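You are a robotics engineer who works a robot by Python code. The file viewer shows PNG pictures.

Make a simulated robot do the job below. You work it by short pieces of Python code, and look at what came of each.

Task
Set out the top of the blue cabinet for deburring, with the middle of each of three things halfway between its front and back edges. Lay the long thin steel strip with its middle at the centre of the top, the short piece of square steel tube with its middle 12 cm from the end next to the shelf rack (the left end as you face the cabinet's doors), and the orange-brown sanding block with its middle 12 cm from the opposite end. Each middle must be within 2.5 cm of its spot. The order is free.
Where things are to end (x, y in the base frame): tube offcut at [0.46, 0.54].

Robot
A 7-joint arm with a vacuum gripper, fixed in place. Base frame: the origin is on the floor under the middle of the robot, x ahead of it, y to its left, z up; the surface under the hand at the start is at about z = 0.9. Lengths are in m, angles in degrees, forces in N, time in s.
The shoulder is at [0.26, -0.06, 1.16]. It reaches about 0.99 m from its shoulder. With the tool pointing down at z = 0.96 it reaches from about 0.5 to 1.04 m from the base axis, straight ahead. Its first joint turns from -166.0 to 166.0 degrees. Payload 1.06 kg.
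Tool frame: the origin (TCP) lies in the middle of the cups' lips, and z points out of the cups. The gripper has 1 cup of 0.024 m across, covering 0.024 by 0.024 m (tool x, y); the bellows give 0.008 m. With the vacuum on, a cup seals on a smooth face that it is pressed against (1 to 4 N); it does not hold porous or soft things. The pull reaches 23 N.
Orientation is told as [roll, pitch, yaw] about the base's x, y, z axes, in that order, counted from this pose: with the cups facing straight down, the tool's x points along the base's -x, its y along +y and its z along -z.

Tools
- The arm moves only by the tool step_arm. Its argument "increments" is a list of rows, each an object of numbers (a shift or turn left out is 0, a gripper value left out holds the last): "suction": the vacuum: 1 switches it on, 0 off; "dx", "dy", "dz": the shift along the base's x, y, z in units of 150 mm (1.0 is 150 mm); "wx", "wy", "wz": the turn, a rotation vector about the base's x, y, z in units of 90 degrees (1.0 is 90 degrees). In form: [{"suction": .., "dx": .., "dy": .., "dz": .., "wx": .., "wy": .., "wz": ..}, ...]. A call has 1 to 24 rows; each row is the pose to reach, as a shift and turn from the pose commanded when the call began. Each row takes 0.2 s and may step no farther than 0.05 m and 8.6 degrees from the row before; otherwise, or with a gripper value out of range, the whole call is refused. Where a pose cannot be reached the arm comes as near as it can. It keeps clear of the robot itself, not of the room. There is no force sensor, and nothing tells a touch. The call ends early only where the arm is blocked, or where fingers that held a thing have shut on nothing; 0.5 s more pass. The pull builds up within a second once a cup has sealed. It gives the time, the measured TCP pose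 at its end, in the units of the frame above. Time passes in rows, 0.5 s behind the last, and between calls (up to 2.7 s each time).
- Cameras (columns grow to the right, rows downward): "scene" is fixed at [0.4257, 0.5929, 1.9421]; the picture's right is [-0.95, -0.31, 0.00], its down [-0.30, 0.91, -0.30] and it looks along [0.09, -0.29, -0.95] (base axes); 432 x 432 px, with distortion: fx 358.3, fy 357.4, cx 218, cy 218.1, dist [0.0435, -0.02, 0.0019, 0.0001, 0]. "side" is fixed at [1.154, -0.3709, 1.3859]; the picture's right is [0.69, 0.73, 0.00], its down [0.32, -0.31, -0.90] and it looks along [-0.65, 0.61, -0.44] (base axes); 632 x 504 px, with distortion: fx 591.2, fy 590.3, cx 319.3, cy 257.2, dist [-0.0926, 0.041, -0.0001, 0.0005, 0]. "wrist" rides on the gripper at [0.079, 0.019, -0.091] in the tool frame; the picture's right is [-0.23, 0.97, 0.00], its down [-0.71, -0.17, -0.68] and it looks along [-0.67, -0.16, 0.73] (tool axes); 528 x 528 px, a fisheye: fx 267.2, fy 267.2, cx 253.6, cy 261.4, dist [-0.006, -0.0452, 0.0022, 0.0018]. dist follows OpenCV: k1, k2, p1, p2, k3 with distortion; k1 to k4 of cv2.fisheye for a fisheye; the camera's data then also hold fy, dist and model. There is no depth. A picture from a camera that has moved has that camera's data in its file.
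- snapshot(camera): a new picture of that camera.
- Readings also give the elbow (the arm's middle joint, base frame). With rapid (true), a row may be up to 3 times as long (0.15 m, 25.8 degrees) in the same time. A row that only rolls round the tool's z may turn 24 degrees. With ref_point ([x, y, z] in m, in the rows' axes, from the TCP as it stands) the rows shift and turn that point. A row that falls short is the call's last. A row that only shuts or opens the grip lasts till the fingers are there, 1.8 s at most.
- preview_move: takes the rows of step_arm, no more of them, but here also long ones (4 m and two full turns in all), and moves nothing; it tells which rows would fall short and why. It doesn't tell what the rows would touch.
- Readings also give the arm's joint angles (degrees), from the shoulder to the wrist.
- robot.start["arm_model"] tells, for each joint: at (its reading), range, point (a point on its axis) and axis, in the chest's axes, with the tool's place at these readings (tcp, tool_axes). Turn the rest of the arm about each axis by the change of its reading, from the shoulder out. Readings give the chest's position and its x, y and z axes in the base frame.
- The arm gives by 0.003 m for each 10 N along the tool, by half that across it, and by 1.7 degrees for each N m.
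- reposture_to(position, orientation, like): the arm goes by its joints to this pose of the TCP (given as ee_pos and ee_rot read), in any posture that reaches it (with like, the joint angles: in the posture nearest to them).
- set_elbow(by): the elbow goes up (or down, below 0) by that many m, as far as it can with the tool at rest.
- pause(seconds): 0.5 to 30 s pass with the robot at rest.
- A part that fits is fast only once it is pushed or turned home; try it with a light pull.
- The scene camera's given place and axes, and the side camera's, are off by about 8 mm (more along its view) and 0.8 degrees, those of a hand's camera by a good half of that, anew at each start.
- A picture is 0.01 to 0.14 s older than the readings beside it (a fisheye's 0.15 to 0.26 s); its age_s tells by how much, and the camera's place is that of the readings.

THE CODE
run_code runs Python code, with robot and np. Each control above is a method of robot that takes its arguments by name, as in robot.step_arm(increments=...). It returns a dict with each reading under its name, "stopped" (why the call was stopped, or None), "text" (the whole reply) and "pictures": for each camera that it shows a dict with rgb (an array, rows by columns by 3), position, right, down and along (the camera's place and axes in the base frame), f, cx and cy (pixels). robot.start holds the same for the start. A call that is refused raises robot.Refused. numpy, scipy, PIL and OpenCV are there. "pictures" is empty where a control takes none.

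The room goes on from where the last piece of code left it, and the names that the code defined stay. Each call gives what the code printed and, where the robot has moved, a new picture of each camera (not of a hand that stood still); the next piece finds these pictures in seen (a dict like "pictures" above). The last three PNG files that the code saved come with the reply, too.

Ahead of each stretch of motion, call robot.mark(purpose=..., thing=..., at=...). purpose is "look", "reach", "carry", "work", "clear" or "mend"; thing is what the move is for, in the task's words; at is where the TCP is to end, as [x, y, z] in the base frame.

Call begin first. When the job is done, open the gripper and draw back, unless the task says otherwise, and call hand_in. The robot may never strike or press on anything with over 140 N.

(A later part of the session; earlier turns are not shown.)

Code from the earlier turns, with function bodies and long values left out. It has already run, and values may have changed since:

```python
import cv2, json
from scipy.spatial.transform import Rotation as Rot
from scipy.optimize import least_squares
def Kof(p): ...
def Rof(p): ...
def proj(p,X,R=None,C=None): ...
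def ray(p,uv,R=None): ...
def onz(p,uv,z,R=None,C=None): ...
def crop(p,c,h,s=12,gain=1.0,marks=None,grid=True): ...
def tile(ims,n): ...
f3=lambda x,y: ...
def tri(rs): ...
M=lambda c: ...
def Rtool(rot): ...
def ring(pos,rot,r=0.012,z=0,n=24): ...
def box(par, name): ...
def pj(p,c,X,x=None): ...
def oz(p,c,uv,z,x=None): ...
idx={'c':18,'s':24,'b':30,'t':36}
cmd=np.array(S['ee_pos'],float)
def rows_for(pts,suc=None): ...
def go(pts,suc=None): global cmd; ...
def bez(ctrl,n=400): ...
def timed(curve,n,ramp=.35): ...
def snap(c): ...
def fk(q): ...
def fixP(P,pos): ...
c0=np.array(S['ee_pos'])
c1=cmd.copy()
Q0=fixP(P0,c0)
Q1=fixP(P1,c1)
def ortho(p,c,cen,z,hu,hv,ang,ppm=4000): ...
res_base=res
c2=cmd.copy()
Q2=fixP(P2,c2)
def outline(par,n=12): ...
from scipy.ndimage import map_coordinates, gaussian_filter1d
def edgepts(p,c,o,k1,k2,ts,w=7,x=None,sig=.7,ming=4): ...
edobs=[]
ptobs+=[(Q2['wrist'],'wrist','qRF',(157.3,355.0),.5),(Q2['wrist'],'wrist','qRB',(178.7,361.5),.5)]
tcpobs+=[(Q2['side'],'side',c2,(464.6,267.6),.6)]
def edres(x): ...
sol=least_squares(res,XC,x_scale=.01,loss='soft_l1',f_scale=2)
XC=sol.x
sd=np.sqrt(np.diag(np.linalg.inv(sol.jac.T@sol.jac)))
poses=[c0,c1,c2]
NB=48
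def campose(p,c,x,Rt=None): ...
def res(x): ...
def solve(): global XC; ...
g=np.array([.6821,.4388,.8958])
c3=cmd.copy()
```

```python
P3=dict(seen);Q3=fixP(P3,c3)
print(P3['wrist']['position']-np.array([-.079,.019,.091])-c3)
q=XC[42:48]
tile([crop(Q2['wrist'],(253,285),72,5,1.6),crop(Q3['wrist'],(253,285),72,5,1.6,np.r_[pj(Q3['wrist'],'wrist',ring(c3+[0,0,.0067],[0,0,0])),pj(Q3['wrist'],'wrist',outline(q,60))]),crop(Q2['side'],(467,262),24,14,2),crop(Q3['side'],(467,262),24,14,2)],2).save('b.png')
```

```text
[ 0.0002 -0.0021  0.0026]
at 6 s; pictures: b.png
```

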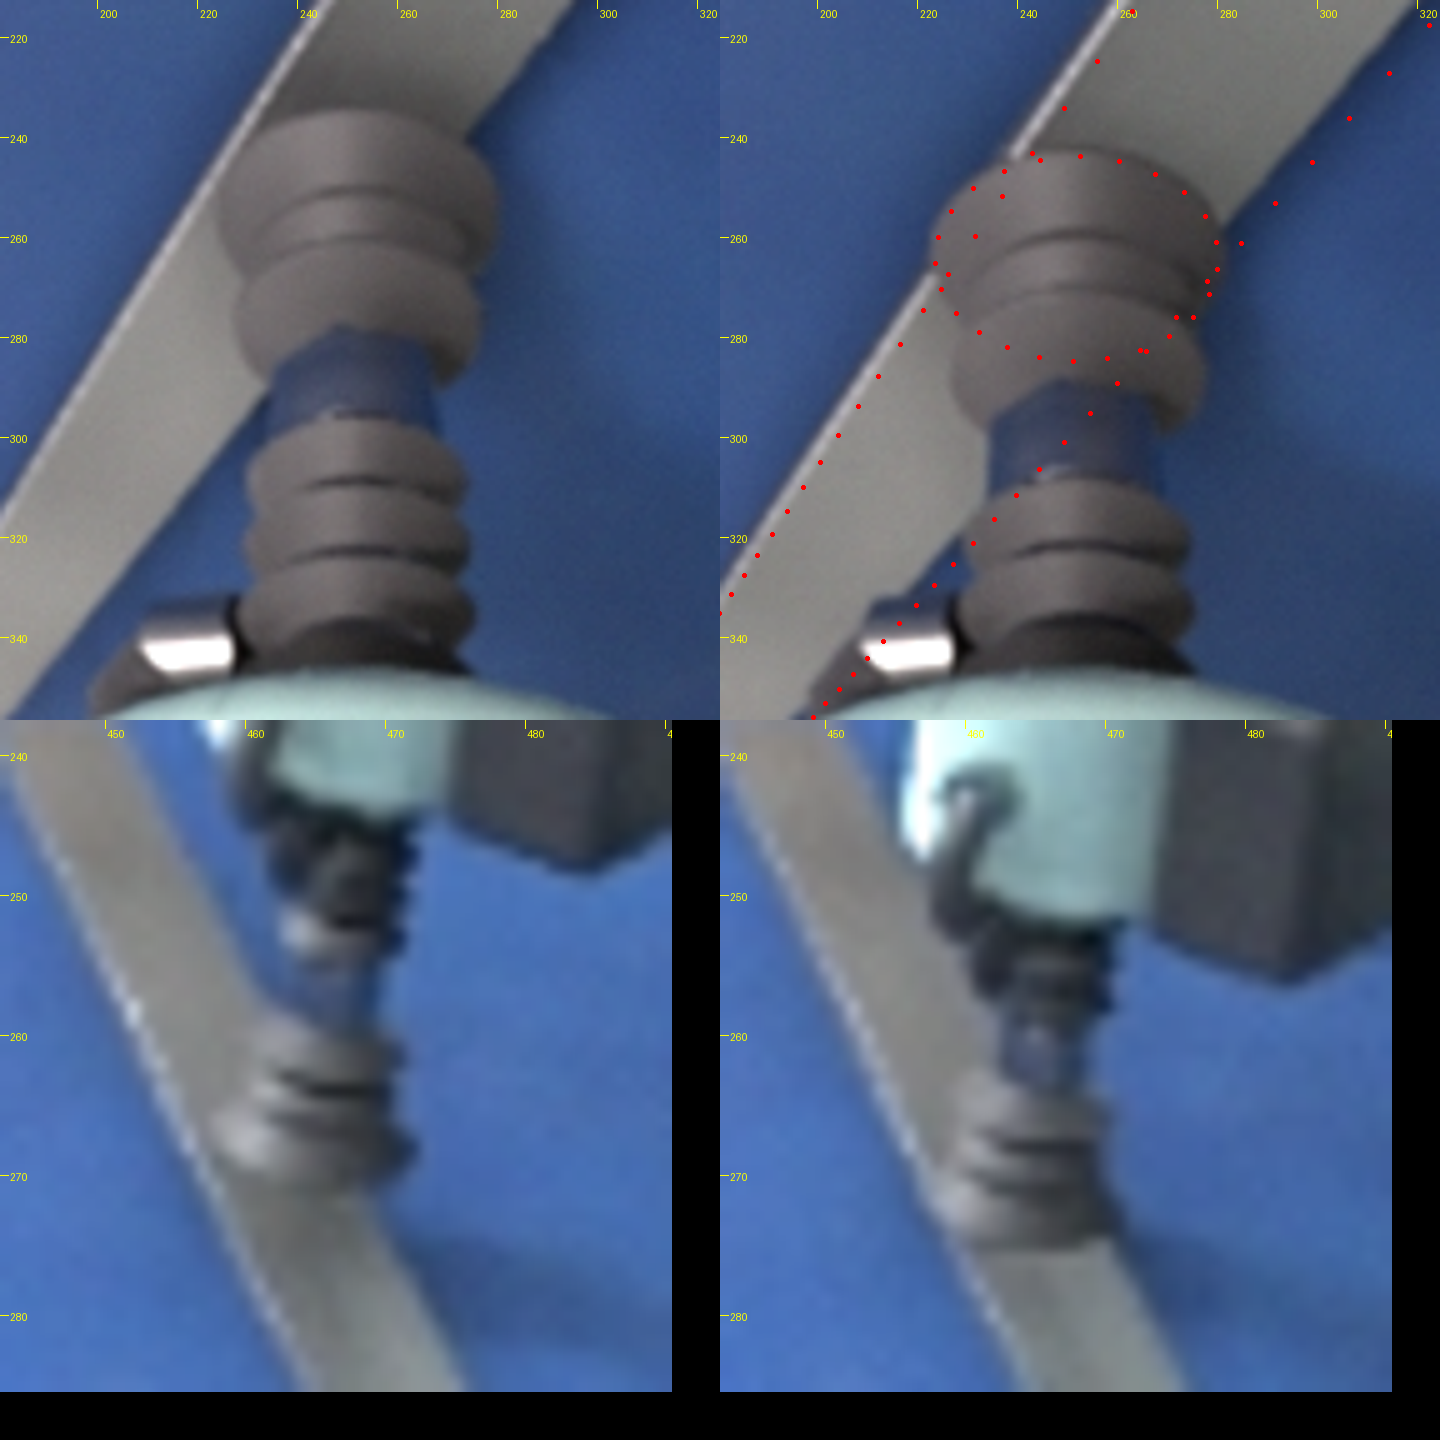

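```python
CEN=XC[18:20].copy();U=np.array([np.cos(XC[20]),np.sin(XC[20])]);V=np.array([-U[1],U[0]])
end=np.r_[CEN,cmd[2]];st=cmd.copy()
def stripx(p):
    im=p['rgb'].astype(float);out=[]
    for row in(90,150,220):
        l=im[row-1:row+2].mean(0);m=np.where((l[:,0]>.8*l[:,2])&(l[:,0]>55))[0];m=m[(m>150)&(m<470)]
        out.append(np.median(m) if len(m) else np.nan)
    return np.array(out)
pts=timed(np.linspace(st,end,50),12,.3)
print(np.linalg.norm(pts-st,axis=1))
robot.mark(purpose='carry',thing='long thin steel strip',at=[float(v) for v in end])
r=go(pts[:4])
w=robot.snapshot(camera='wrist')['pictures']['wrist']
d=stripx(w)-stripx(P3['wrist']);print('strip shift px',d)
if np.abs(d[2])<12 and np.abs(d[0])<25:
    r=go(timed(np.linspace(cmd,end,50),9,.3))
```

```text
[0.0021 0.0078 0.0162 0.0257 0.0352 0.0447 0.0542 0.0638 0.0732 0.0816 0.0873 0.0894]
time_s: 6.9
ee_pos: [0.6696, 0.4157, 0.8979]
ee_rot: [0.1, 0.0, 0.0]
joint angles: [-53.8, 55.6, 2.5, 86.4, -3.3, 38.0, 57.8]
elbow: [0.4715, 0.234, 1.3596]
joints allow a turn about the tool's z of: [150.0, -270.0]
chest position: [0.2609, -0.0007, 1.1589]
chest axes: [[1.0, 0.0, -0.0009], [0.0, 1.0, -0.0006], [0.0009, 0.0006, 1.0]]
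stopped None cmd [0.6699 0.4162 0.8958] meas-cmd [-0.0003 -0.0005  0.0021]
strip shift px [68.  76.  70.5]
at 7 s; pictures: scene, wrist, side
```

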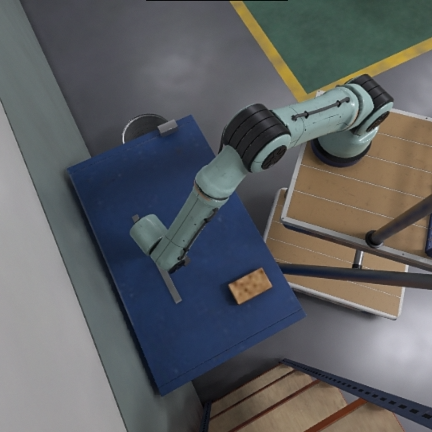

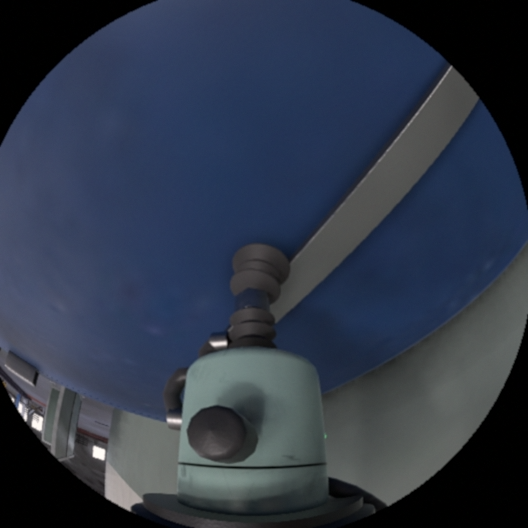

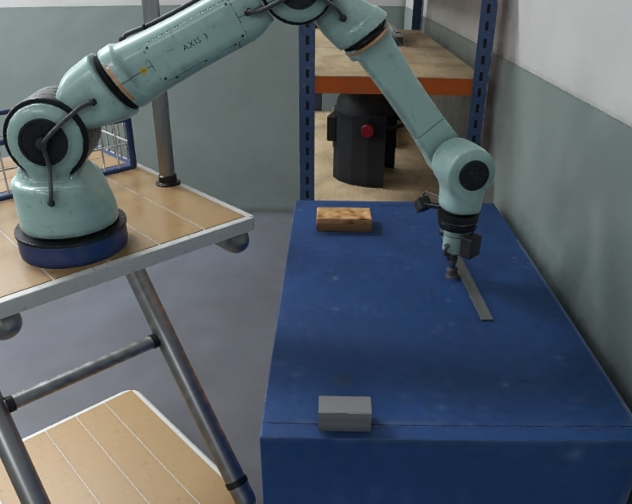

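```python
c4=cmd.copy();P4=dict(seen);Q4=fixP(P4,c4+[0,0,.0025])
print(P4['wrist']['position']-np.array([-.079,.019,.091])-c4)
tile([crop(Q4['wrist'],(260,280),60,6,1.8,pj(Q4['wrist'],'wrist',outline(q,60))),crop(Q4['side'],(456,270),24,15,2),crop(Q4['side'],(487,317),12,30,2),crop(Q0['side'],(438,297),12,30,2)],2).save('b.png')
for Q,cols,rows in((Q4,(484,491),(315,325)),(Q0,(434,441),(294,304))):
    print(np.c_[np.arange(*rows),Q['side']['rgb'][rows[0]:rows[1],cols[0]:cols[1]].mean(1)].round(0))
X=box(q,'RF');print(pj(Q4['side'],'side',[X,X-[0,0,.004]]))
```

```text
[ 0.0006 -0.0018  0.    ]
[[315.  76.  81.  83.]
 [316.  77.  81.  82.]
 [317.  77.  82.  83.]
 [318.  78.  83.  86.]
 [319.  51.  57.  64.]
 [320.  19.  28.  42.]
 [321.  23.  35.  58.]
 [322.  37.  52.  81.]
 [323.  34.  51.  83.]
 [324.  33.  51.  84.]]
[[294.  72.  72.  71.]
 [295.  74.  73.  72.]
 [296.  72.  72.  71.]
 [297.  72.  73.  73.]
 [298.  69.  71.  75.]
 [299.  39.  45.  54.]
 [300.  18.  30.  48.]
 [301.  35.  50.  77.]
 [302.  35.  54.  85.]
 [303.  35.  55.  89.]]
[[480.4547 319.1558]
 [480.1014 321.3878]]
at 7 s; pictures: b.png
```

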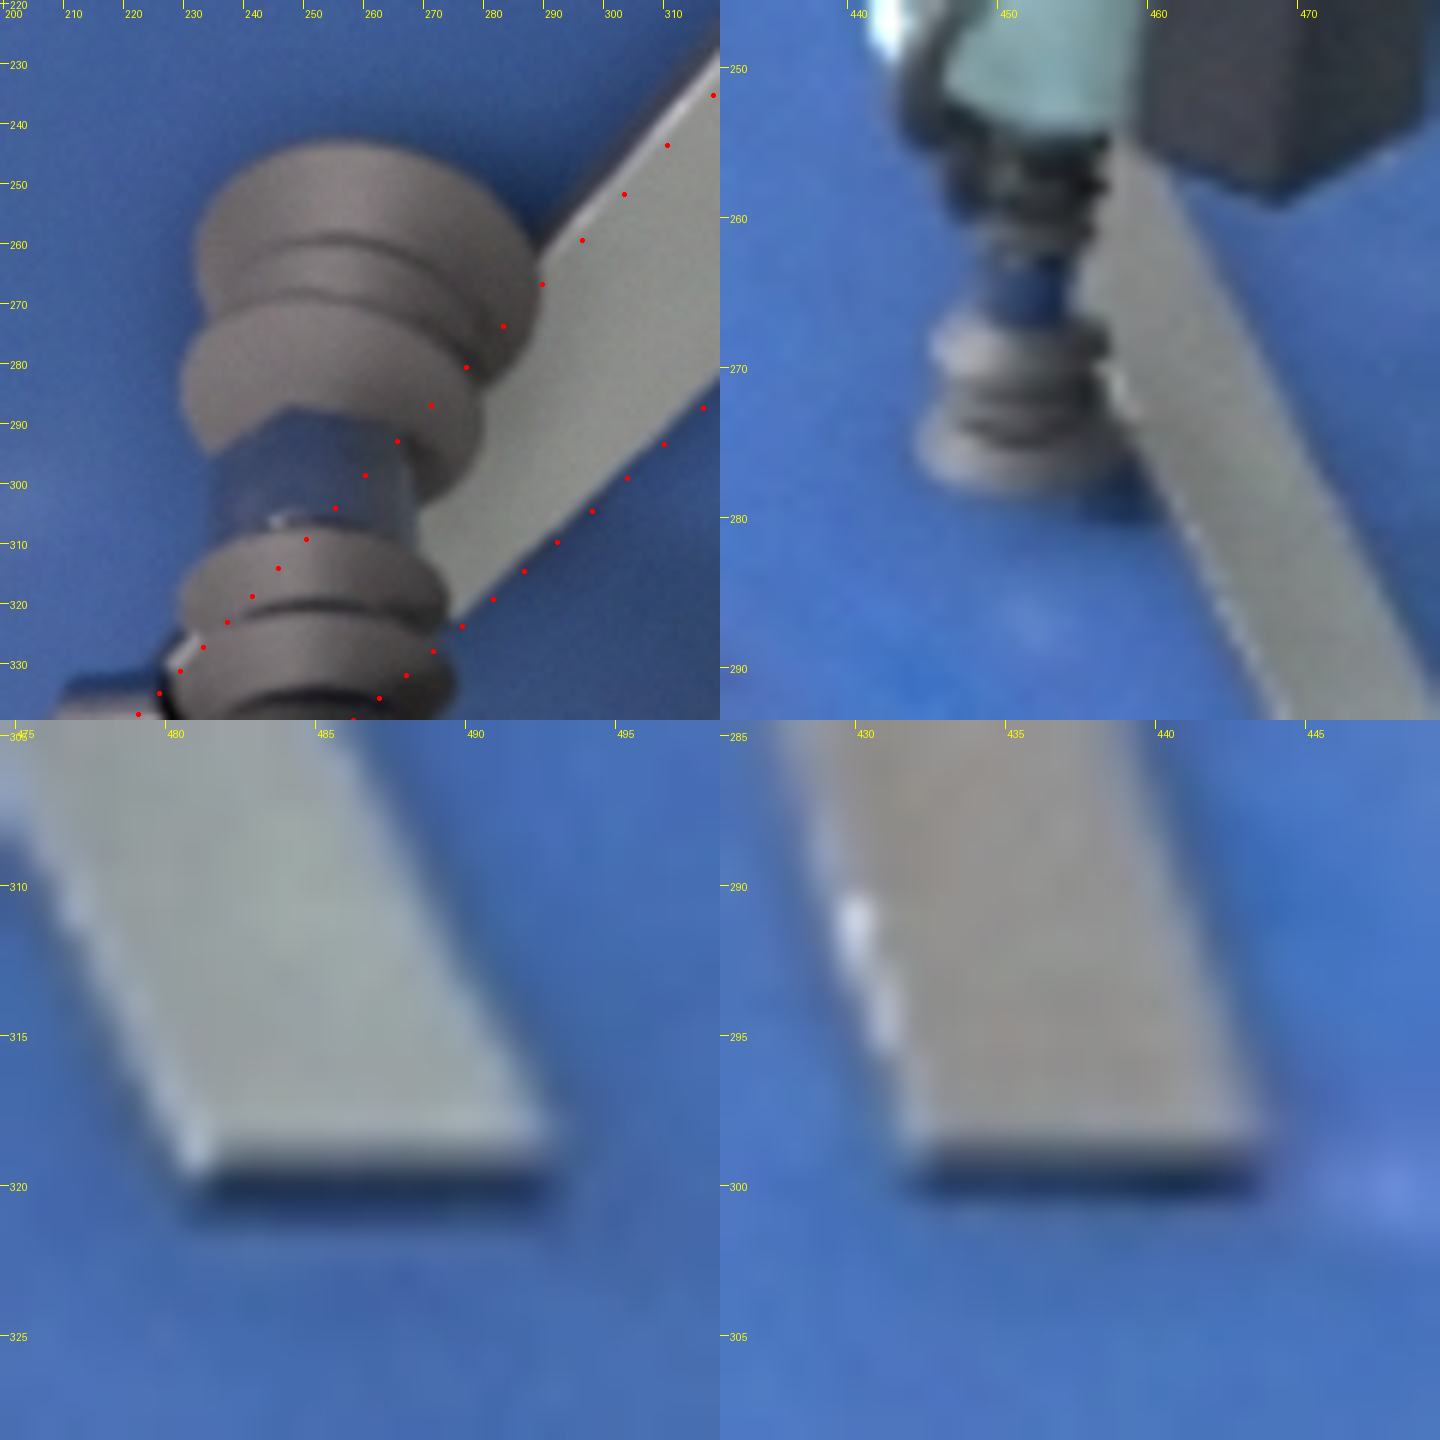

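```python
Sc=XC[42:44].copy();us=np.array([np.cos(XC[44]),np.sin(XC[44])]);vs=np.array([-us[1],us[0]])
d=CEN-Sc;dh=d/np.linalg.norm(d)
off=vs*.022+us*(.01*(dh@us)/(dh@vs))
ZP=.8996
A=np.r_[Sc+off-dh*.008,ZP]
robot.mark(purpose='mend',thing='long thin steel strip',at=[float(v) for v in A])
r=go(timed(bez([cmd,cmd+[0,0,.03],(cmd+A)/2+[0,0,.02],A+[0,0,.028],A]),8),0)
endp=np.r_[CEN+off,ZP]
robot.mark(purpose='work',thing='long thin steel strip',at=[float(v) for v in endp])
r=go(timed(np.linspace(cmd,np.r_[Sc+off+dh*.035,ZP],50),7))
c5=cmd.copy()
```

```text
time_s: 8.9
ee_pos: [0.7, 0.4624, 0.8973]
ee_rot: [0.0, 0.0, 0.0]
joint angles: [-53.4, 61.6, 4.1, 72.0, -5.0, 46.6, 58.8]
elbow: [0.4831, 0.2494, 1.3241]
joints allow a turn about the tool's z of: [140.0, -270.0]
chest position: [0.2611, -0.0005, 1.1588]
chest axes: [[1.0, 0.0, -0.0011], [0.0, 1.0, -0.0008], [0.0011, 0.0008, 1.0]]
stopped None cmd [0.6993 0.4638 0.8996] meas-cmd [ 0.0007 -0.0014 -0.0023]
time_s: 10.6
ee_pos: [0.6806, 0.4244, 0.9021]
ee_rot: [0.0, 0.0, 0.0]
joint angles: [-53.5, 56.6, 2.7, 83.2, -3.5, 40.4, 57.7]
elbow: [0.4773, 0.2345, 1.3551]
joints allow a turn about the tool's z of: [150.0, -270.0]
chest position: [0.2612, -0.0005, 1.1588]
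chest axes: [[1.0, 0.0, -0.0011], [0.0, 1.0, -0.0008], [0.0011, 0.0008, 1.0]]
stopped None cmd [0.6788 0.426  0.8996] meas-cmd [ 0.0018 -0.0016  0.0025]
at 11 s; pictures: scene, wrist, side
```

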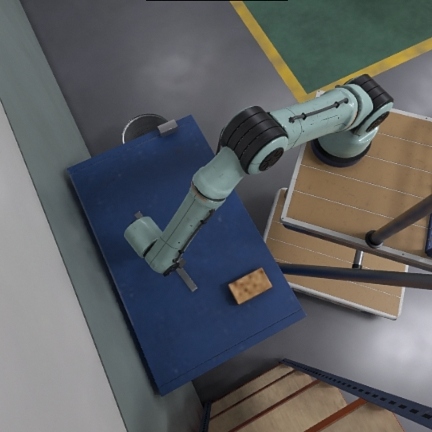

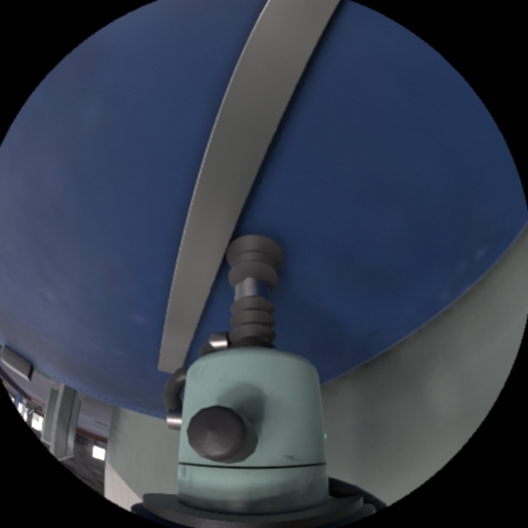

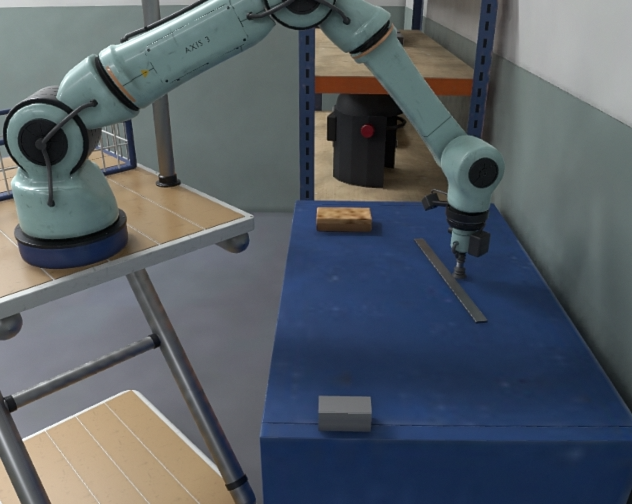

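```python
P5=dict(seen);Q5=fixP(P5,c5)
def fitbox(Q,par0,cams=('scene','side','wrist'),ws=(6,3,2),show=None,freez=False,occ=None):
    par=np.array(par0,float)
    for w in ws:
        x=XC.copy();x[42:48]=par;E=[]
        for c in cams:
            for k1,k2 in(('LF','RF'),('LB','RB'),('LF','LB'),('RF','RB')):
                L=np.linalg.norm(box(par,k1)-box(par,k2))
                ts=np.linspace(.04,.96,14) if L>.2 else np.linspace(.2,.8,5)
                E.append(edgepts(Q[c],c,'q',k1,k2,ts,w=w*(2.5 if c=='wrist' else 1),x=x,sig=.5 if c!='wrist' else 2.5,ming=8))
        def f(y):
            p_=par.copy();p_[:3]=y[:3];r=[]
            if freez:p_[5]=y[3]
            for p,c,o,k1,k2,uv,s in E:
                if len(uv)==0: continue
                A=box(p_,k1);B=box(p_,k2);R,C=campose(p,c,XC);n=np.cross(A-C,B-C);n/=np.linalg.norm(n)
                r+=list(ray(p,uv,R)@n*p['f']/s)
            return np.array(r)
        y=least_squares(f,np.r_[par[:3],par[5]] if freez else par[:3],x_scale=.01,loss='cauchy',f_scale=w/1.5).x
        par[:3]=y[:3]
        if freez:par[5]=y[3]
    print('fit',par,'uv',(par[:2]-CEN)@U,(par[:2]-CEN)@V,'ang',np.degrees(par[2]-XC[20]))
    if show:
        ims=[]
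        for c in ('scene','side','wrist'):
            m=pj(Q[c],c,outline(par,10));h=int(min(264,np.ptp(m,axis=0).max()/2+12));ims.append(crop(Q[c],(m.max(0)+m.min(0))/2,h,max(1,int(400/h)),1.5,m))
        tile(ims,2).save(show)
    return par
a=oz(Q5['side'],'side',[(419,239),(481,321)],.9036);print(a)
p0=XC[42:48].copy();p0[:2]=a.mean(0)[:2];p0[2]=np.arctan2(*(a[1]-a[0])[1::-1])
s5=fitbox(Q5,p0,show='a.png')
u5=np.array([np.cos(s5[2]),np.sin(s5[2])]);v5=np.array([-u5[1],u5[0]])
print('cup in strip frame',(cmd[:2]-s5[:2])@u5,(cmd[:2]-s5[:2])@v5)
for k in('RF','LF'):print(k,(box(s5,k)-box(XC[42:48],k))[:2]@np.c_[U,V])
```

```text
[[0.5446 0.492  0.9036]
 [0.7895 0.3253 0.9036]]
fit [ 0.6638  0.4101 -0.5923  0.3014  0.0194  0.9036] uv -0.018256855441891345 0.05240499459060035 ang 11.075632470200377
cup in strip frame 0.003565187885971332 0.021540273448184585
RF [ 0.006  -0.0098]
LF [ 0.0114 -0.0568]
at 11 s; pictures: a.png
```

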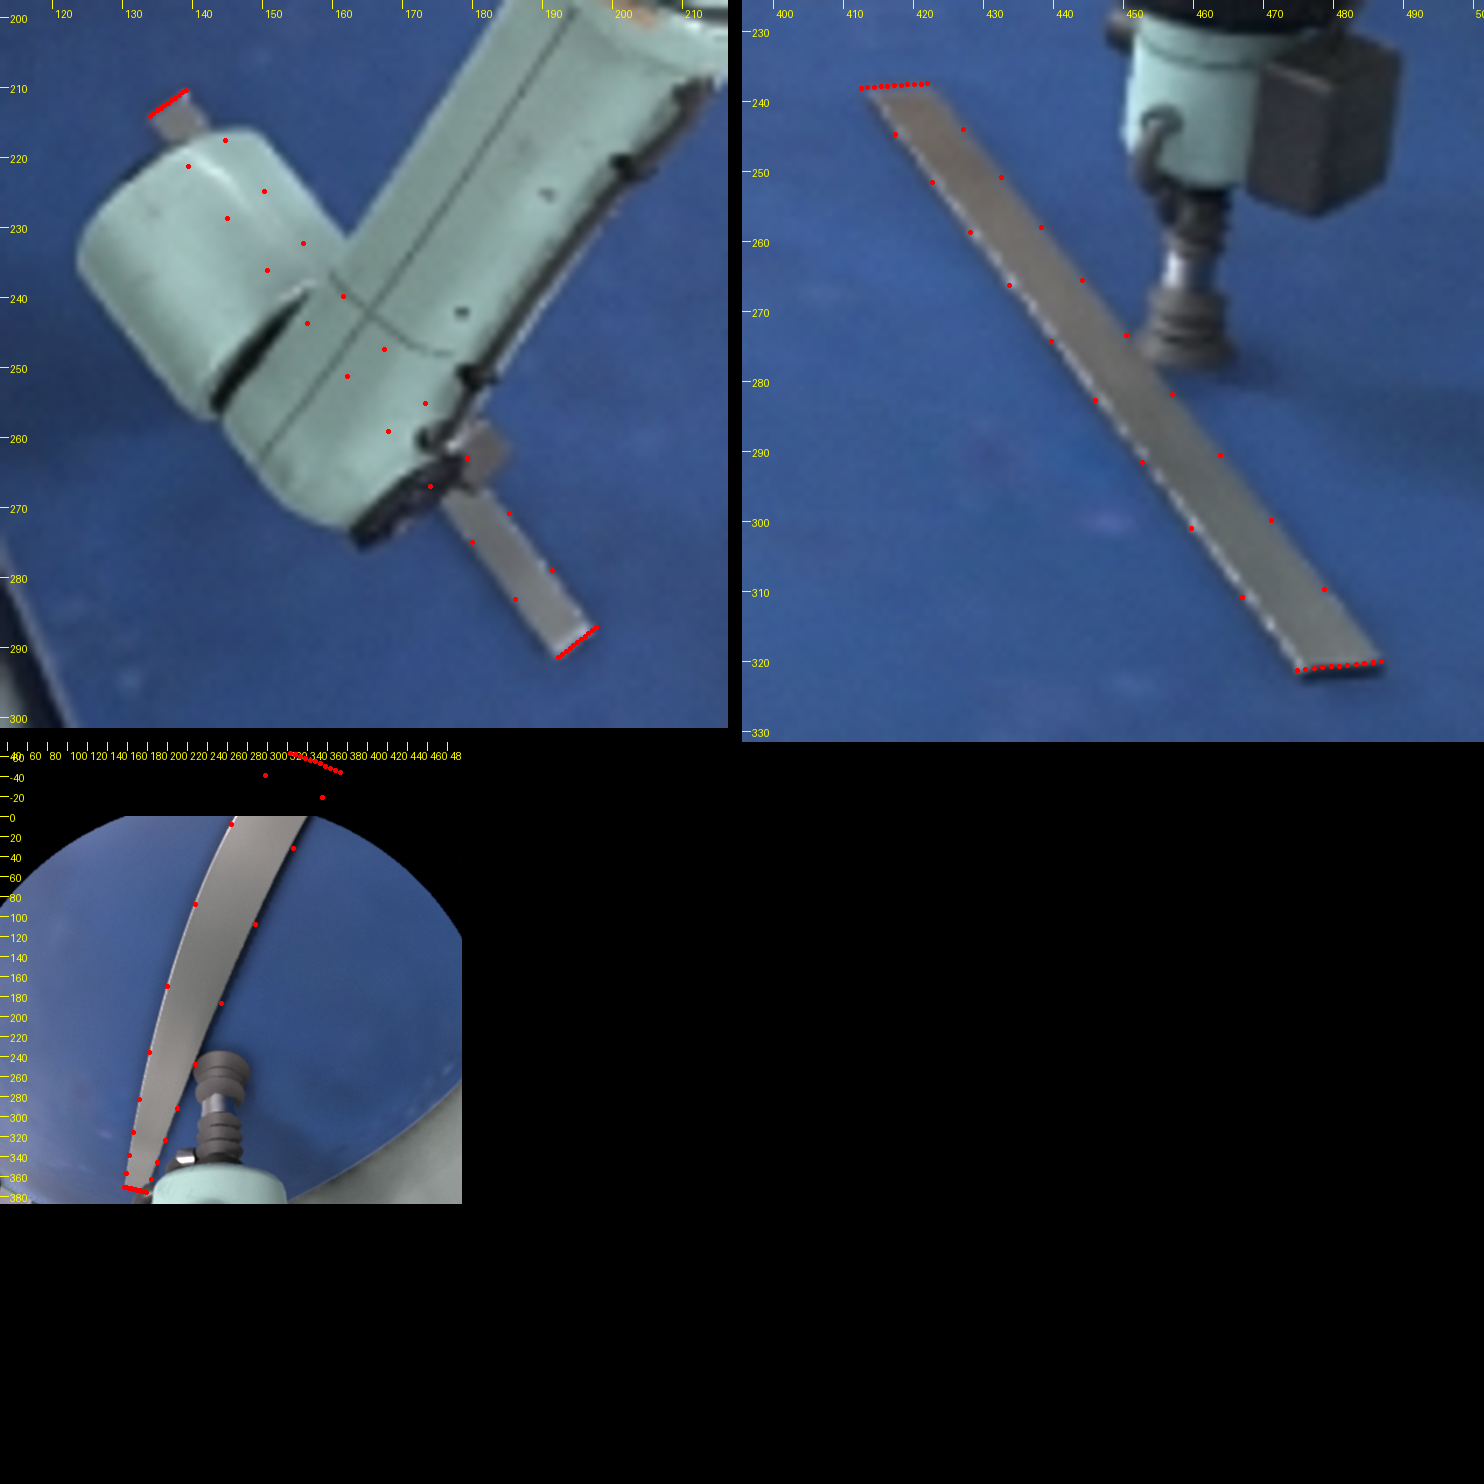

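```python
d=CEN-s5[:2];dh=d/np.linalg.norm(d)
B=cmd+np.r_[u5*.010+v5*.0008,0]
E=B+np.r_[dh*.028,0]
robot.mark(purpose='work',thing='long thin steel strip',at=[float(v) for v in np.r_[CEN+V*.022+U*.008,ZP]])
r=go(np.r_[[(cmd+B)/2+np.r_[v5*.0006,0],B],timed(np.linspace(B,E,50),5,.25)])
def now():
    P=dict(seen);return fixP(P,cmd)
def snapall():
    return fixP({c:robot.snapshot(camera=c)['pictures'][c] for c in('scene','side','wrist')},cmd)
def findstrip(Q,guess,show=None):
    best=None
    o,a,b=ortho(Q['side'],'side',CEN,guess[5],.22,.14,XC[20],1000)
    o=o.astype(float);m=(o[...,0]>.78*o[...,2])&(o[...,0]>55)
    m=cv2.GaussianBlur(m.astype(np.float32),(0,0),2)
    t,w=np.meshgrid(np.linspace(-.148,.148,50),[-.007,0,.007]);t=t.ravel();w=w.ravel()
    g=np.array([(guess[:2]-CEN)@U,(guess[:2]-CEN)@V])
    for an in np.radians(np.arange(-25,25,1.)):
        for du in np.arange(-.02,.021,.003):
            for dv in np.arange(-.02,.021,.002):
                uu=g[0]+du+t*np.cos(an)-w*np.sin(an);vv=g[1]+dv+t*np.sin(an)+w*np.cos(an)
                s=map_coordinates(m,[(.14-vv)*1000,(uu+.22)*1000],order=1).sum()
                if best is None or s>best[0]: best=(s,g[0]+du,g[1]+dv,an)
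    p=np.array(guess);p[:2]=CEN+U*best[1]+V*best[2];p[2]=XC[20]+best[3]
    s=fitbox(Q,p,ws=(3,2),show=show)
    u=np.array([np.cos(s[2]),np.sin(s[2])]);v=np.array([-u[1],u[0]])
    print('cup in strip frame',(cmd[:2]-s[:2])@u,(cmd[:2]-s[:2])@v)
    return s,u,v
Q6=snapall();g=s5.copy();g[:2]+=dh*.026
s6,u6,v6=findstrip(Q6,g)
```

```text
time_s: 12.2
ee_pos: [0.6754, 0.3928, 0.8999]
ee_rot: [0.0, 0.2, 0.0]
joint angles: [-52.4, 54.2, 2.1, 89.2, -2.8, 36.8, 55.9]
elbow: [0.478, 0.2263, 1.371]
joints allow a turn about the tool's z of: [150.0, -270.0]
chest position: [0.2612, -0.0006, 1.1588]
chest axes: [[1.0, 0.0, -0.0011], [0.0, 1.0, -0.0007], [0.0011, 0.0007, 1.0]]
stopped None cmd [0.6754 0.3959 0.8996] meas-cmd [ 0.     -0.0031  0.0003]
fit [ 0.6498  0.3885 -0.7288  0.3014  0.0194  0.9036] uv -0.01288654925065806 0.027253361791887944 ang 3.256247169777667
cup in strip frame 0.014161522103769211 0.022472263668408963
at 12 s; pictures: scene, wrist, side
```

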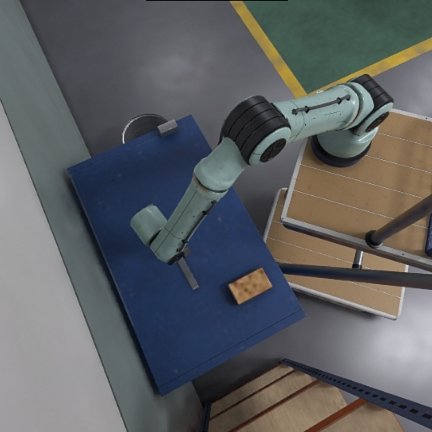

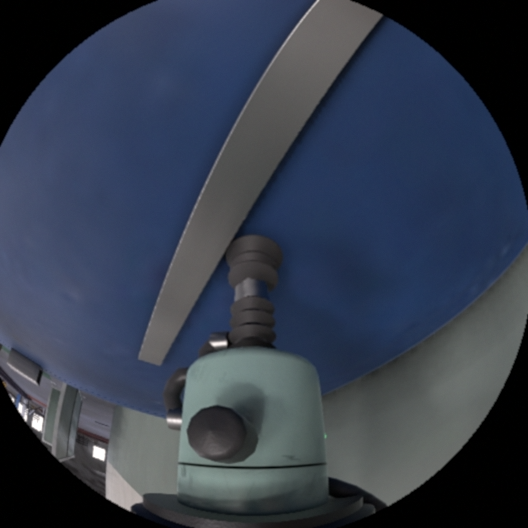

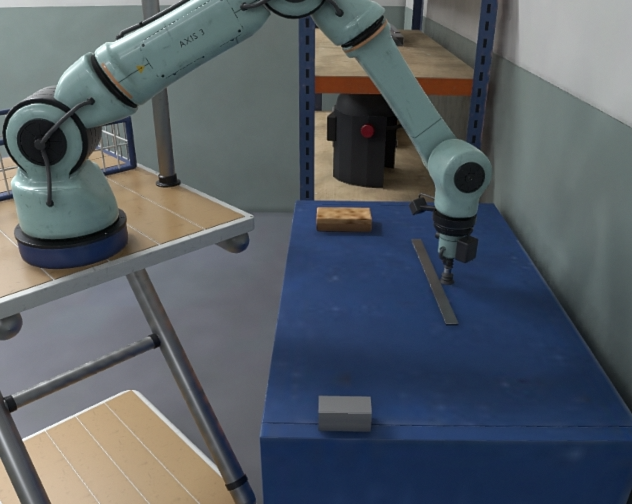

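```python
d=CEN-s6[:2]
B=cmd+np.r_[-u6*.005+v6*.0005,0]
E=B+np.r_[d-v6*.001+u6*.001,0]
robot.mark(purpose='work',thing='long thin steel strip',at=[float(v) for v in E])
r=go(np.r_[[B],timed(np.linspace(B,E,50),5,.25)])
Q7=snapall();g=s6.copy();g[:2]=CEN
s7,u7,v7=findstrip(Q7,g,show='a.png')
```

```text
time_s: 13.8
ee_pos: [0.6619, 0.3691, 0.9012]
ee_rot: [0.0, 0.1, 0.0]
joint angles: [-52.6, 51.5, 1.4, 95.5, -1.9, 33.1, 55.1]
elbow: [0.4693, 0.2166, 1.3877]
joints allow a turn about the tool's z of: [160.0, -280.0]
chest position: [0.2611, -0.0006, 1.1588]
chest axes: [[1.0, 0.0, -0.0011], [0.0, 1.0, -0.0007], [0.0011, 0.0007, 1.0]]
stopped None cmd [0.6619 0.3698 0.8996] meas-cmd [ 0.     -0.0007  0.0016]
fit [ 0.6334  0.3685 -0.8549  0.3014  0.0194  0.9036] uv -0.010379108357749038 0.0014322171835296762 ang -3.9714890444764106
cup in strip frame 0.017769750410869346 0.022366206533298
at 14 s; pictures: scene, wrist, side, a.png
```

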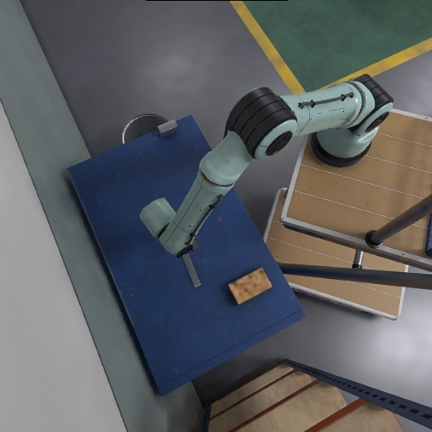

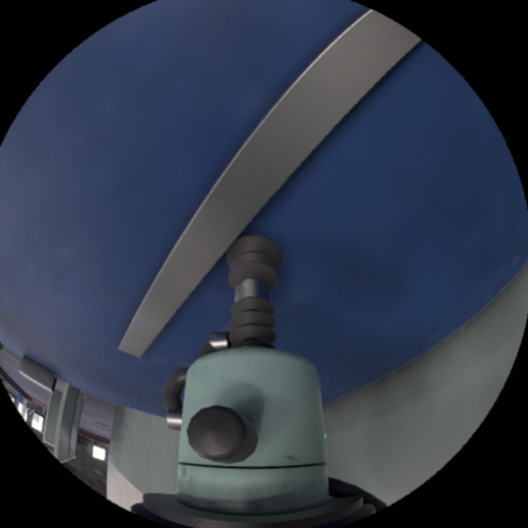

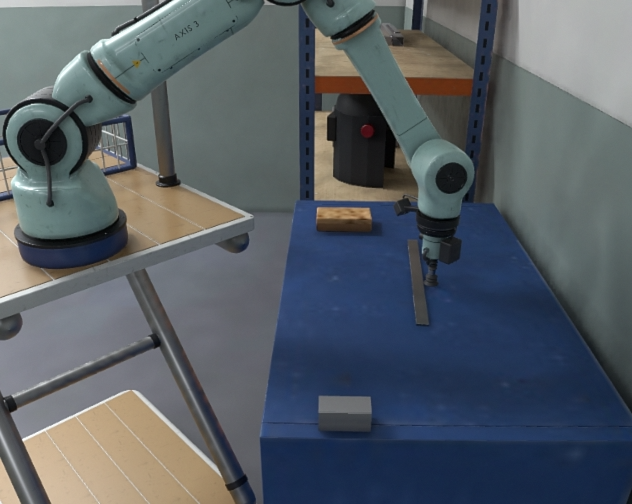

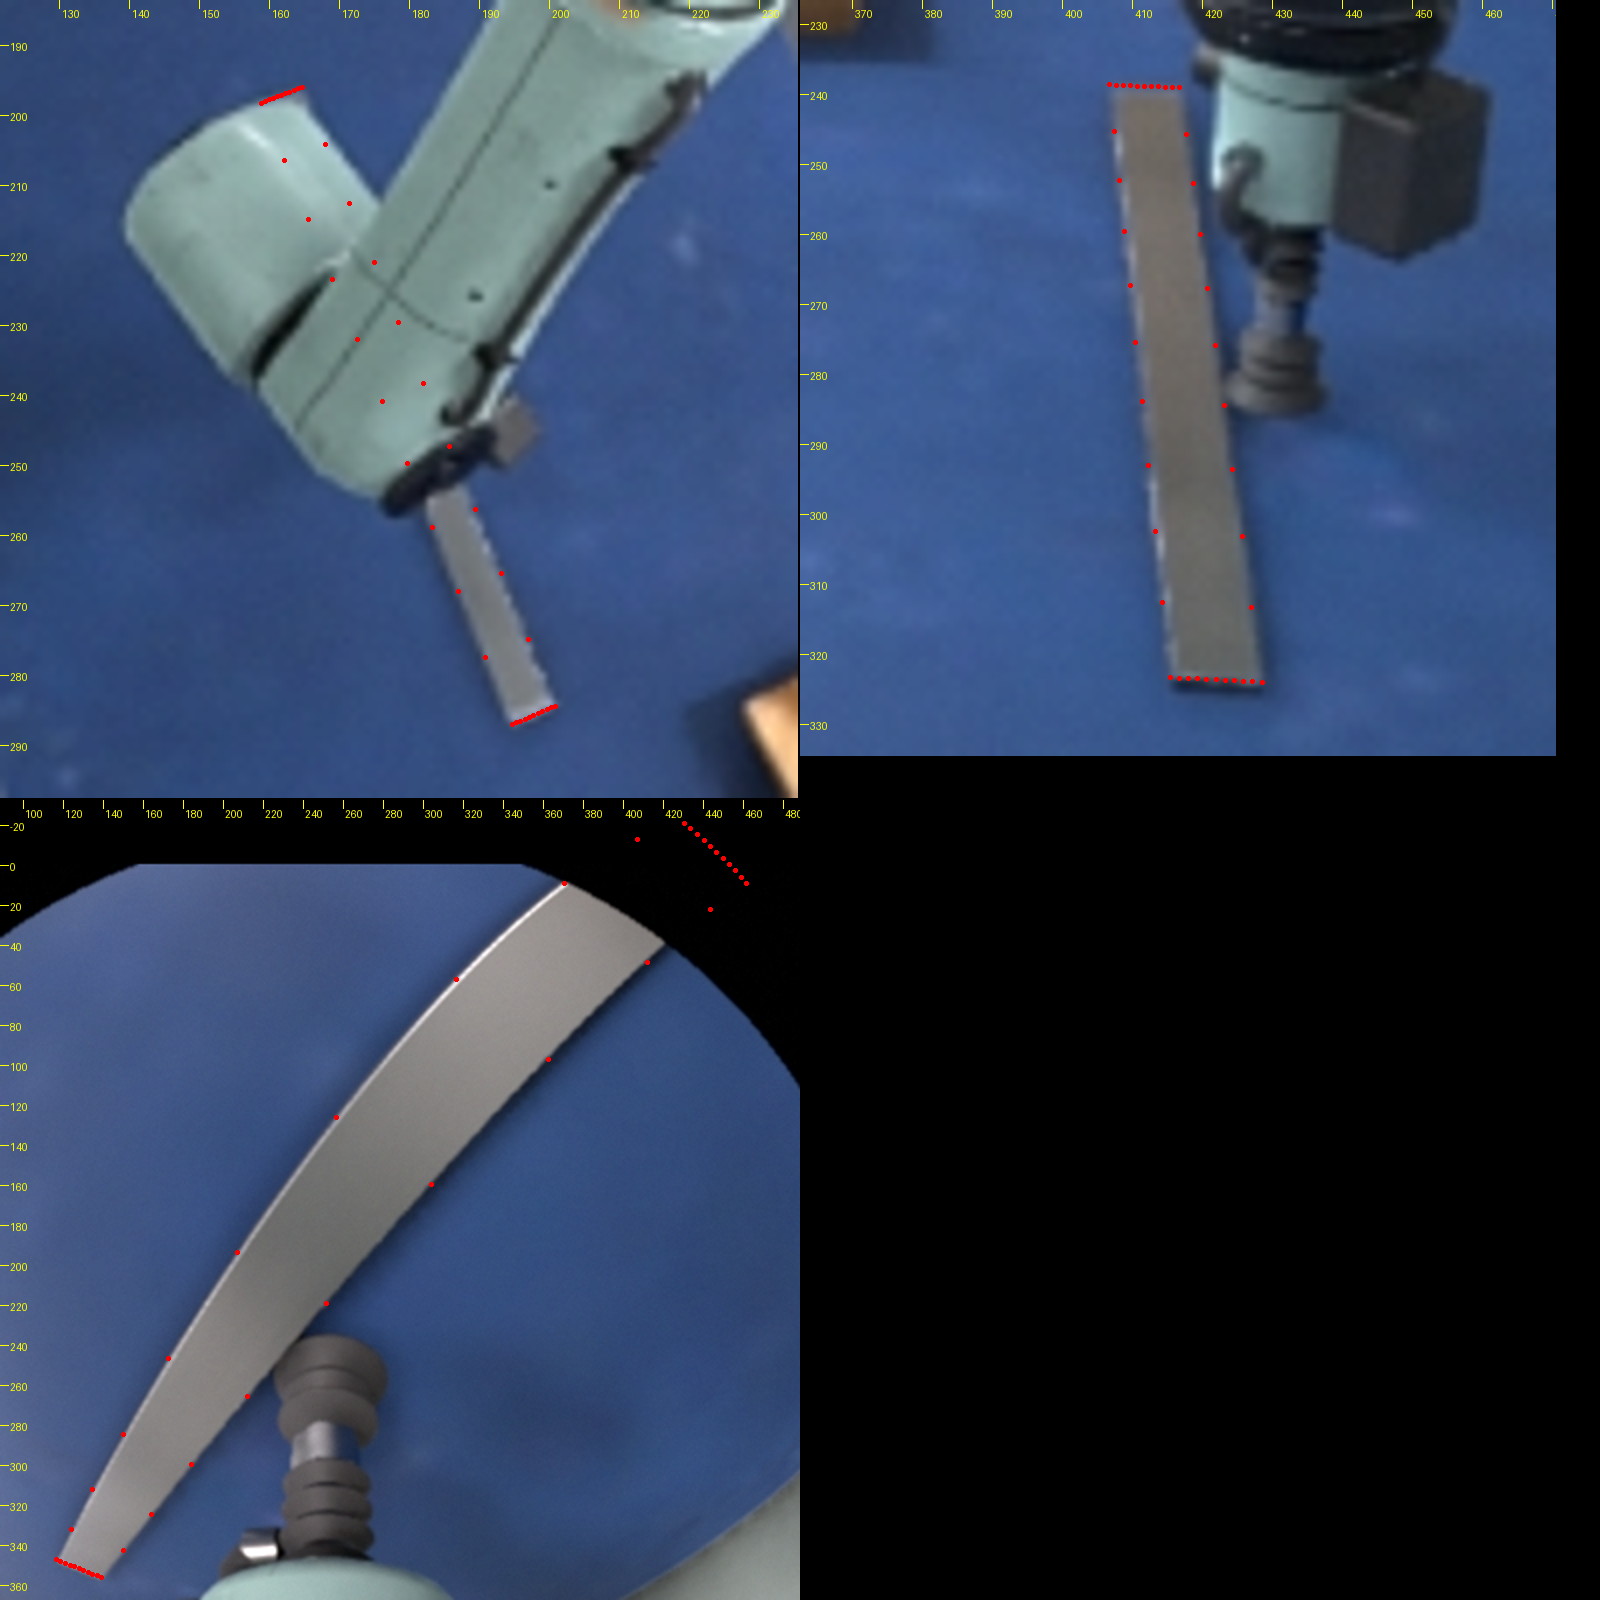

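```python
b0=fitbox(Q7,XC[30:36],cams=('scene',),ws=(3,2))
tgt=np.array([XC[30],XC[31],.945])
pts=timed(bez([cmd,cmd+np.r_[v7*.012,.075],(cmd+tgt)/2+[0,0,.06],tgt+[0,0,.05],tgt]),12)
print(robot.preview_move(increments=rows_for(pts))['text'])
robot.mark(purpose='reach',thing='orange-brown sanding block',at=[float(tgt[0]),float(tgt[1]),.924])
r=go(pts,0);c8=cmd.copy()
```

```text
fit [ 0.3915  0.4379 -0.7821  0.062   0.11    0.9276] uv -0.23045784423772184 -0.12052531503696767 ang 0.2042975661511185
every row is in reach
time_s: 16.5
ee_pos: [0.3896, 0.4364, 0.9438]
ee_rot: [0.0, 0.1, 0.0]
joint angles: [-84.2, 40.9, -1.7, 110.6, 2.4, 28.6, 80.9]
elbow: [0.2894, 0.2387, 1.4443]
joints allow a turn about the tool's z of: [130.0, -310.0]
chest position: [0.2609, -0.0004, 1.1589]
chest axes: [[1.0, 0.0, -0.0008], [0.0, 1.0, -0.0009], [0.0008, 0.0009, 1.0]]
stopped None cmd [0.392  0.4375 0.945 ] meas-cmd [-0.0024 -0.0011 -0.0012]
at 17 s; pictures: scene, wrist, side
```

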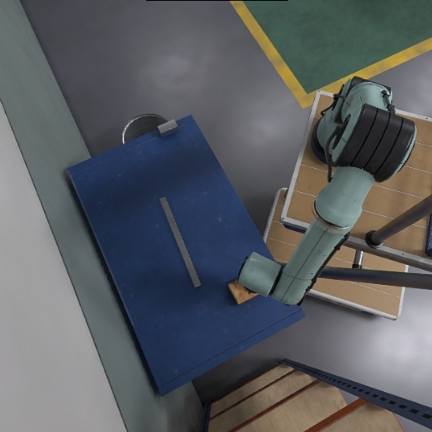

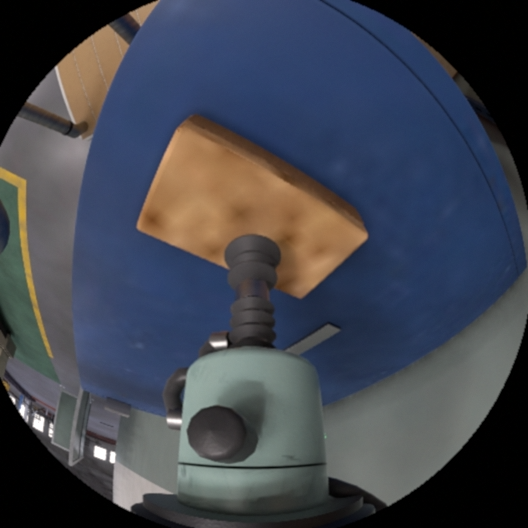

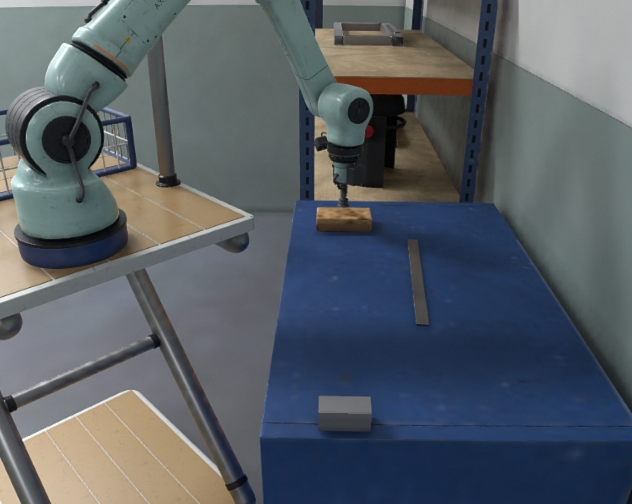

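```python
Q8=now();poses.append(c8)
for c in Q8:Q8[c]['pi']=3
tile([crop(Q8['wrist'],(253,215),130,5,1.2,pj(Q8['wrist'],'wrist',outline(XC[30:36],6)))],1).save('a.png')
crop(Q8['side'],(344,210),32,14,1.8,pj(Q8['side'],'side',ring(c8,[0,0,0]))).save('b.png')
s8=fitbox(Q8,s7,cams=('scene','side'),ws=(3,2))
```

```text
fit [ 0.6335  0.3685 -0.8559  0.3014  0.0194  0.9036] uv -0.010263383974336047 0.001536274162070038 ang -4.026827615894468
at 17 s; pictures: a.png, b.png
```

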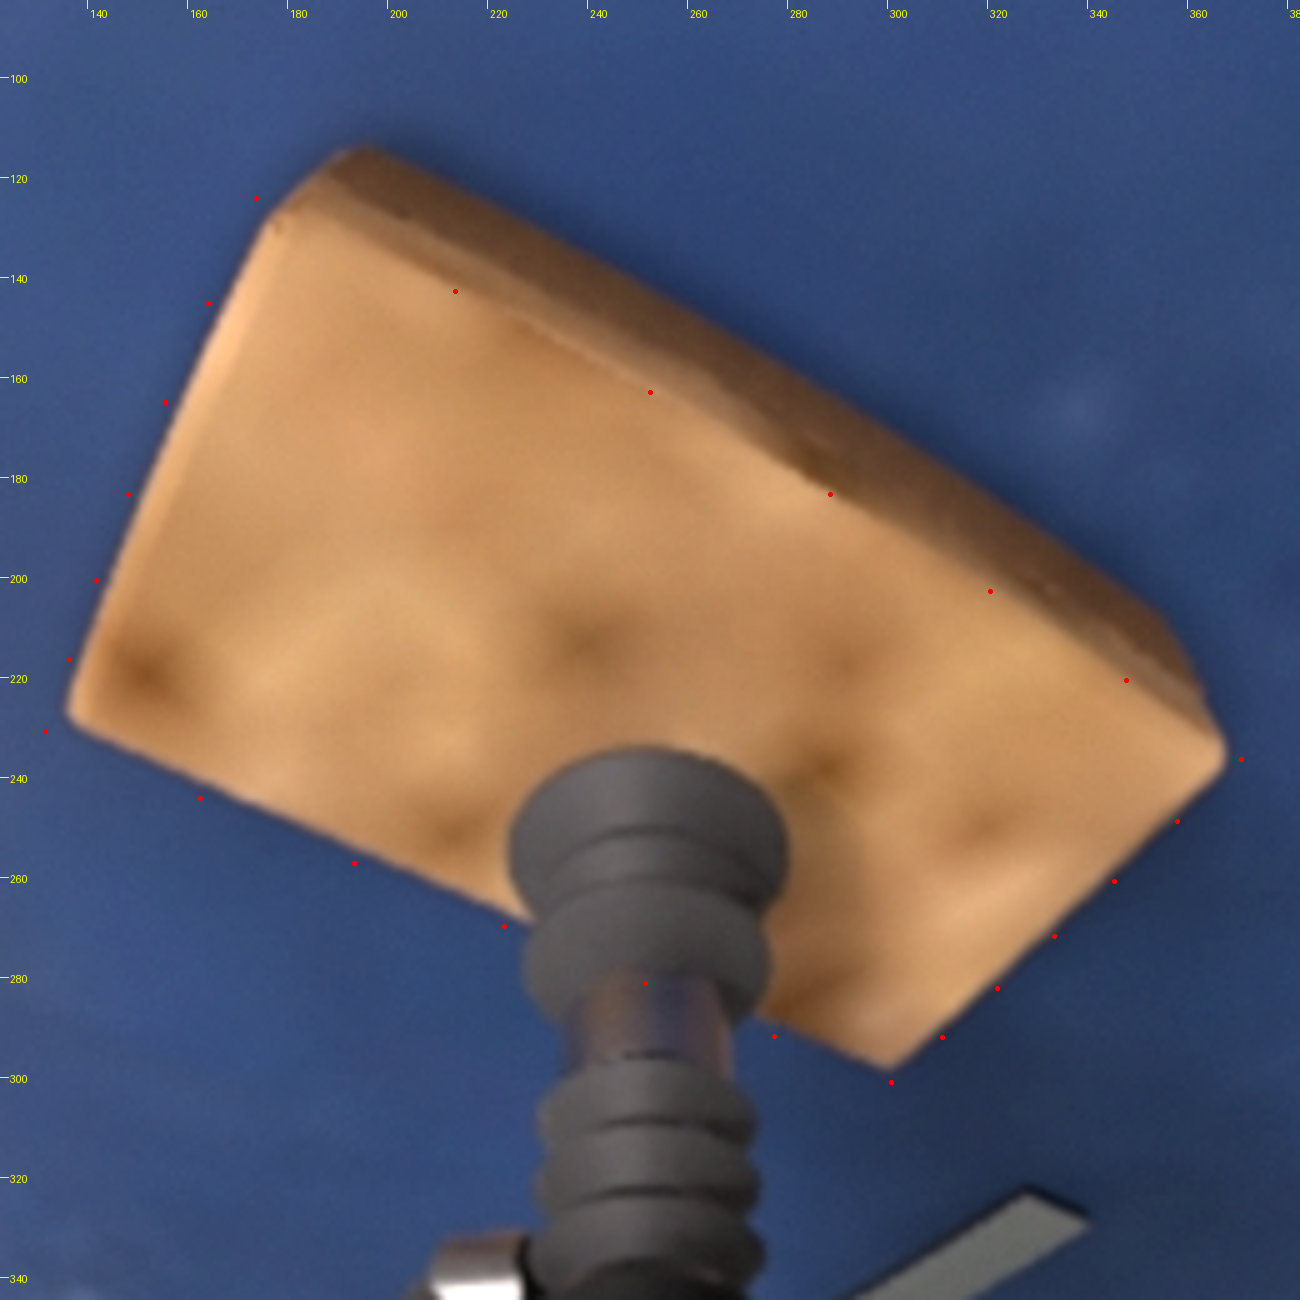

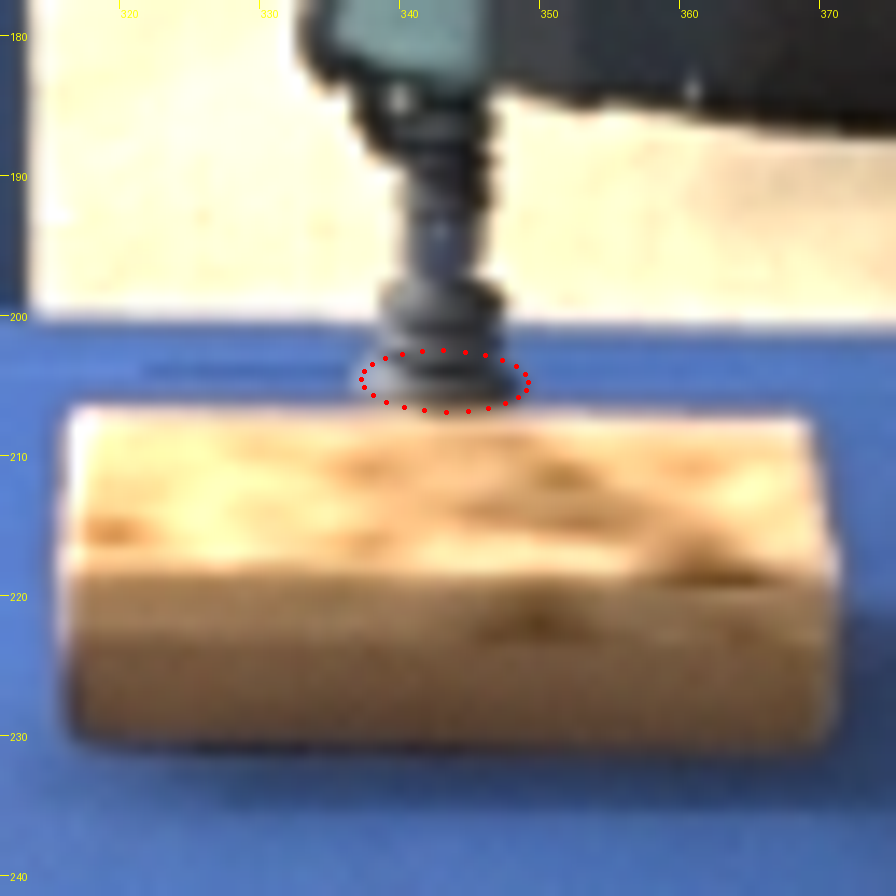

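```python
x,y=cmd[:2]
robot.mark(purpose='reach',thing='orange-brown sanding block',at=[float(x),float(y),.9215])
r=go([[x,y,z] for z in(.939,.930,.924,.9215,.9215)],[0,1,1,1,1])
Q9=snapall()
BT=CEN+U*.255
robot.mark(purpose='carry',thing='orange-brown sanding block',at=[float(BT[0]),float(BT[1]),.923])
r=go([[x,y,z] for z in(.925,.933,.942,.947)],1)
crop(Q9['wrist'],(253,255),130,3,1.2).save('a.png')
```

```text
time_s: 17.6
ee_pos: [0.3904, 0.4372, 0.9278]
ee_rot: [0.2, 0.1, 0.1]
joint angles: [-84.0, 43.0, -1.5, 110.1, 2.5, 26.9, 80.6]
elbow: [0.294, 0.2481, 1.4346]
joints allow a turn about the tool's z of: [130.0, -310.0]
chest position: [0.2605, 0.0003, 1.1597]
chest axes: [[1.0, 0.0, -0.0003], [0.0, 1.0, 0.0001], [0.0003, -0.0001, 1.0]]
stopped None cmd [0.392  0.4375 0.9215] meas-cmd [-0.0016 -0.0003  0.0063]
time_s: 19.5
ee_pos: [0.3924, 0.4368, 0.9481]
ee_rot: [0.0, 0.2, 0.0]
joint angles: [-84.0, 40.8, -1.7, 110.3, 2.5, 29.1, 80.5]
elbow: [0.2932, 0.2361, 1.4471]
joints allow a turn about the tool's z of: [130.0, -310.0]
chest position: [0.2608, 0.0008, 1.1596]
chest axes: [[1.0, 0.0, -0.0006], [0.0, 1.0, -0.0004], [0.0006, 0.0004, 1.0]]
stopped None cmd [0.392  0.4375 0.947 ] meas-cmd [ 0.0004 -0.0007  0.0011]
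at 20 s; pictures: scene, wrist, side, a.png
```

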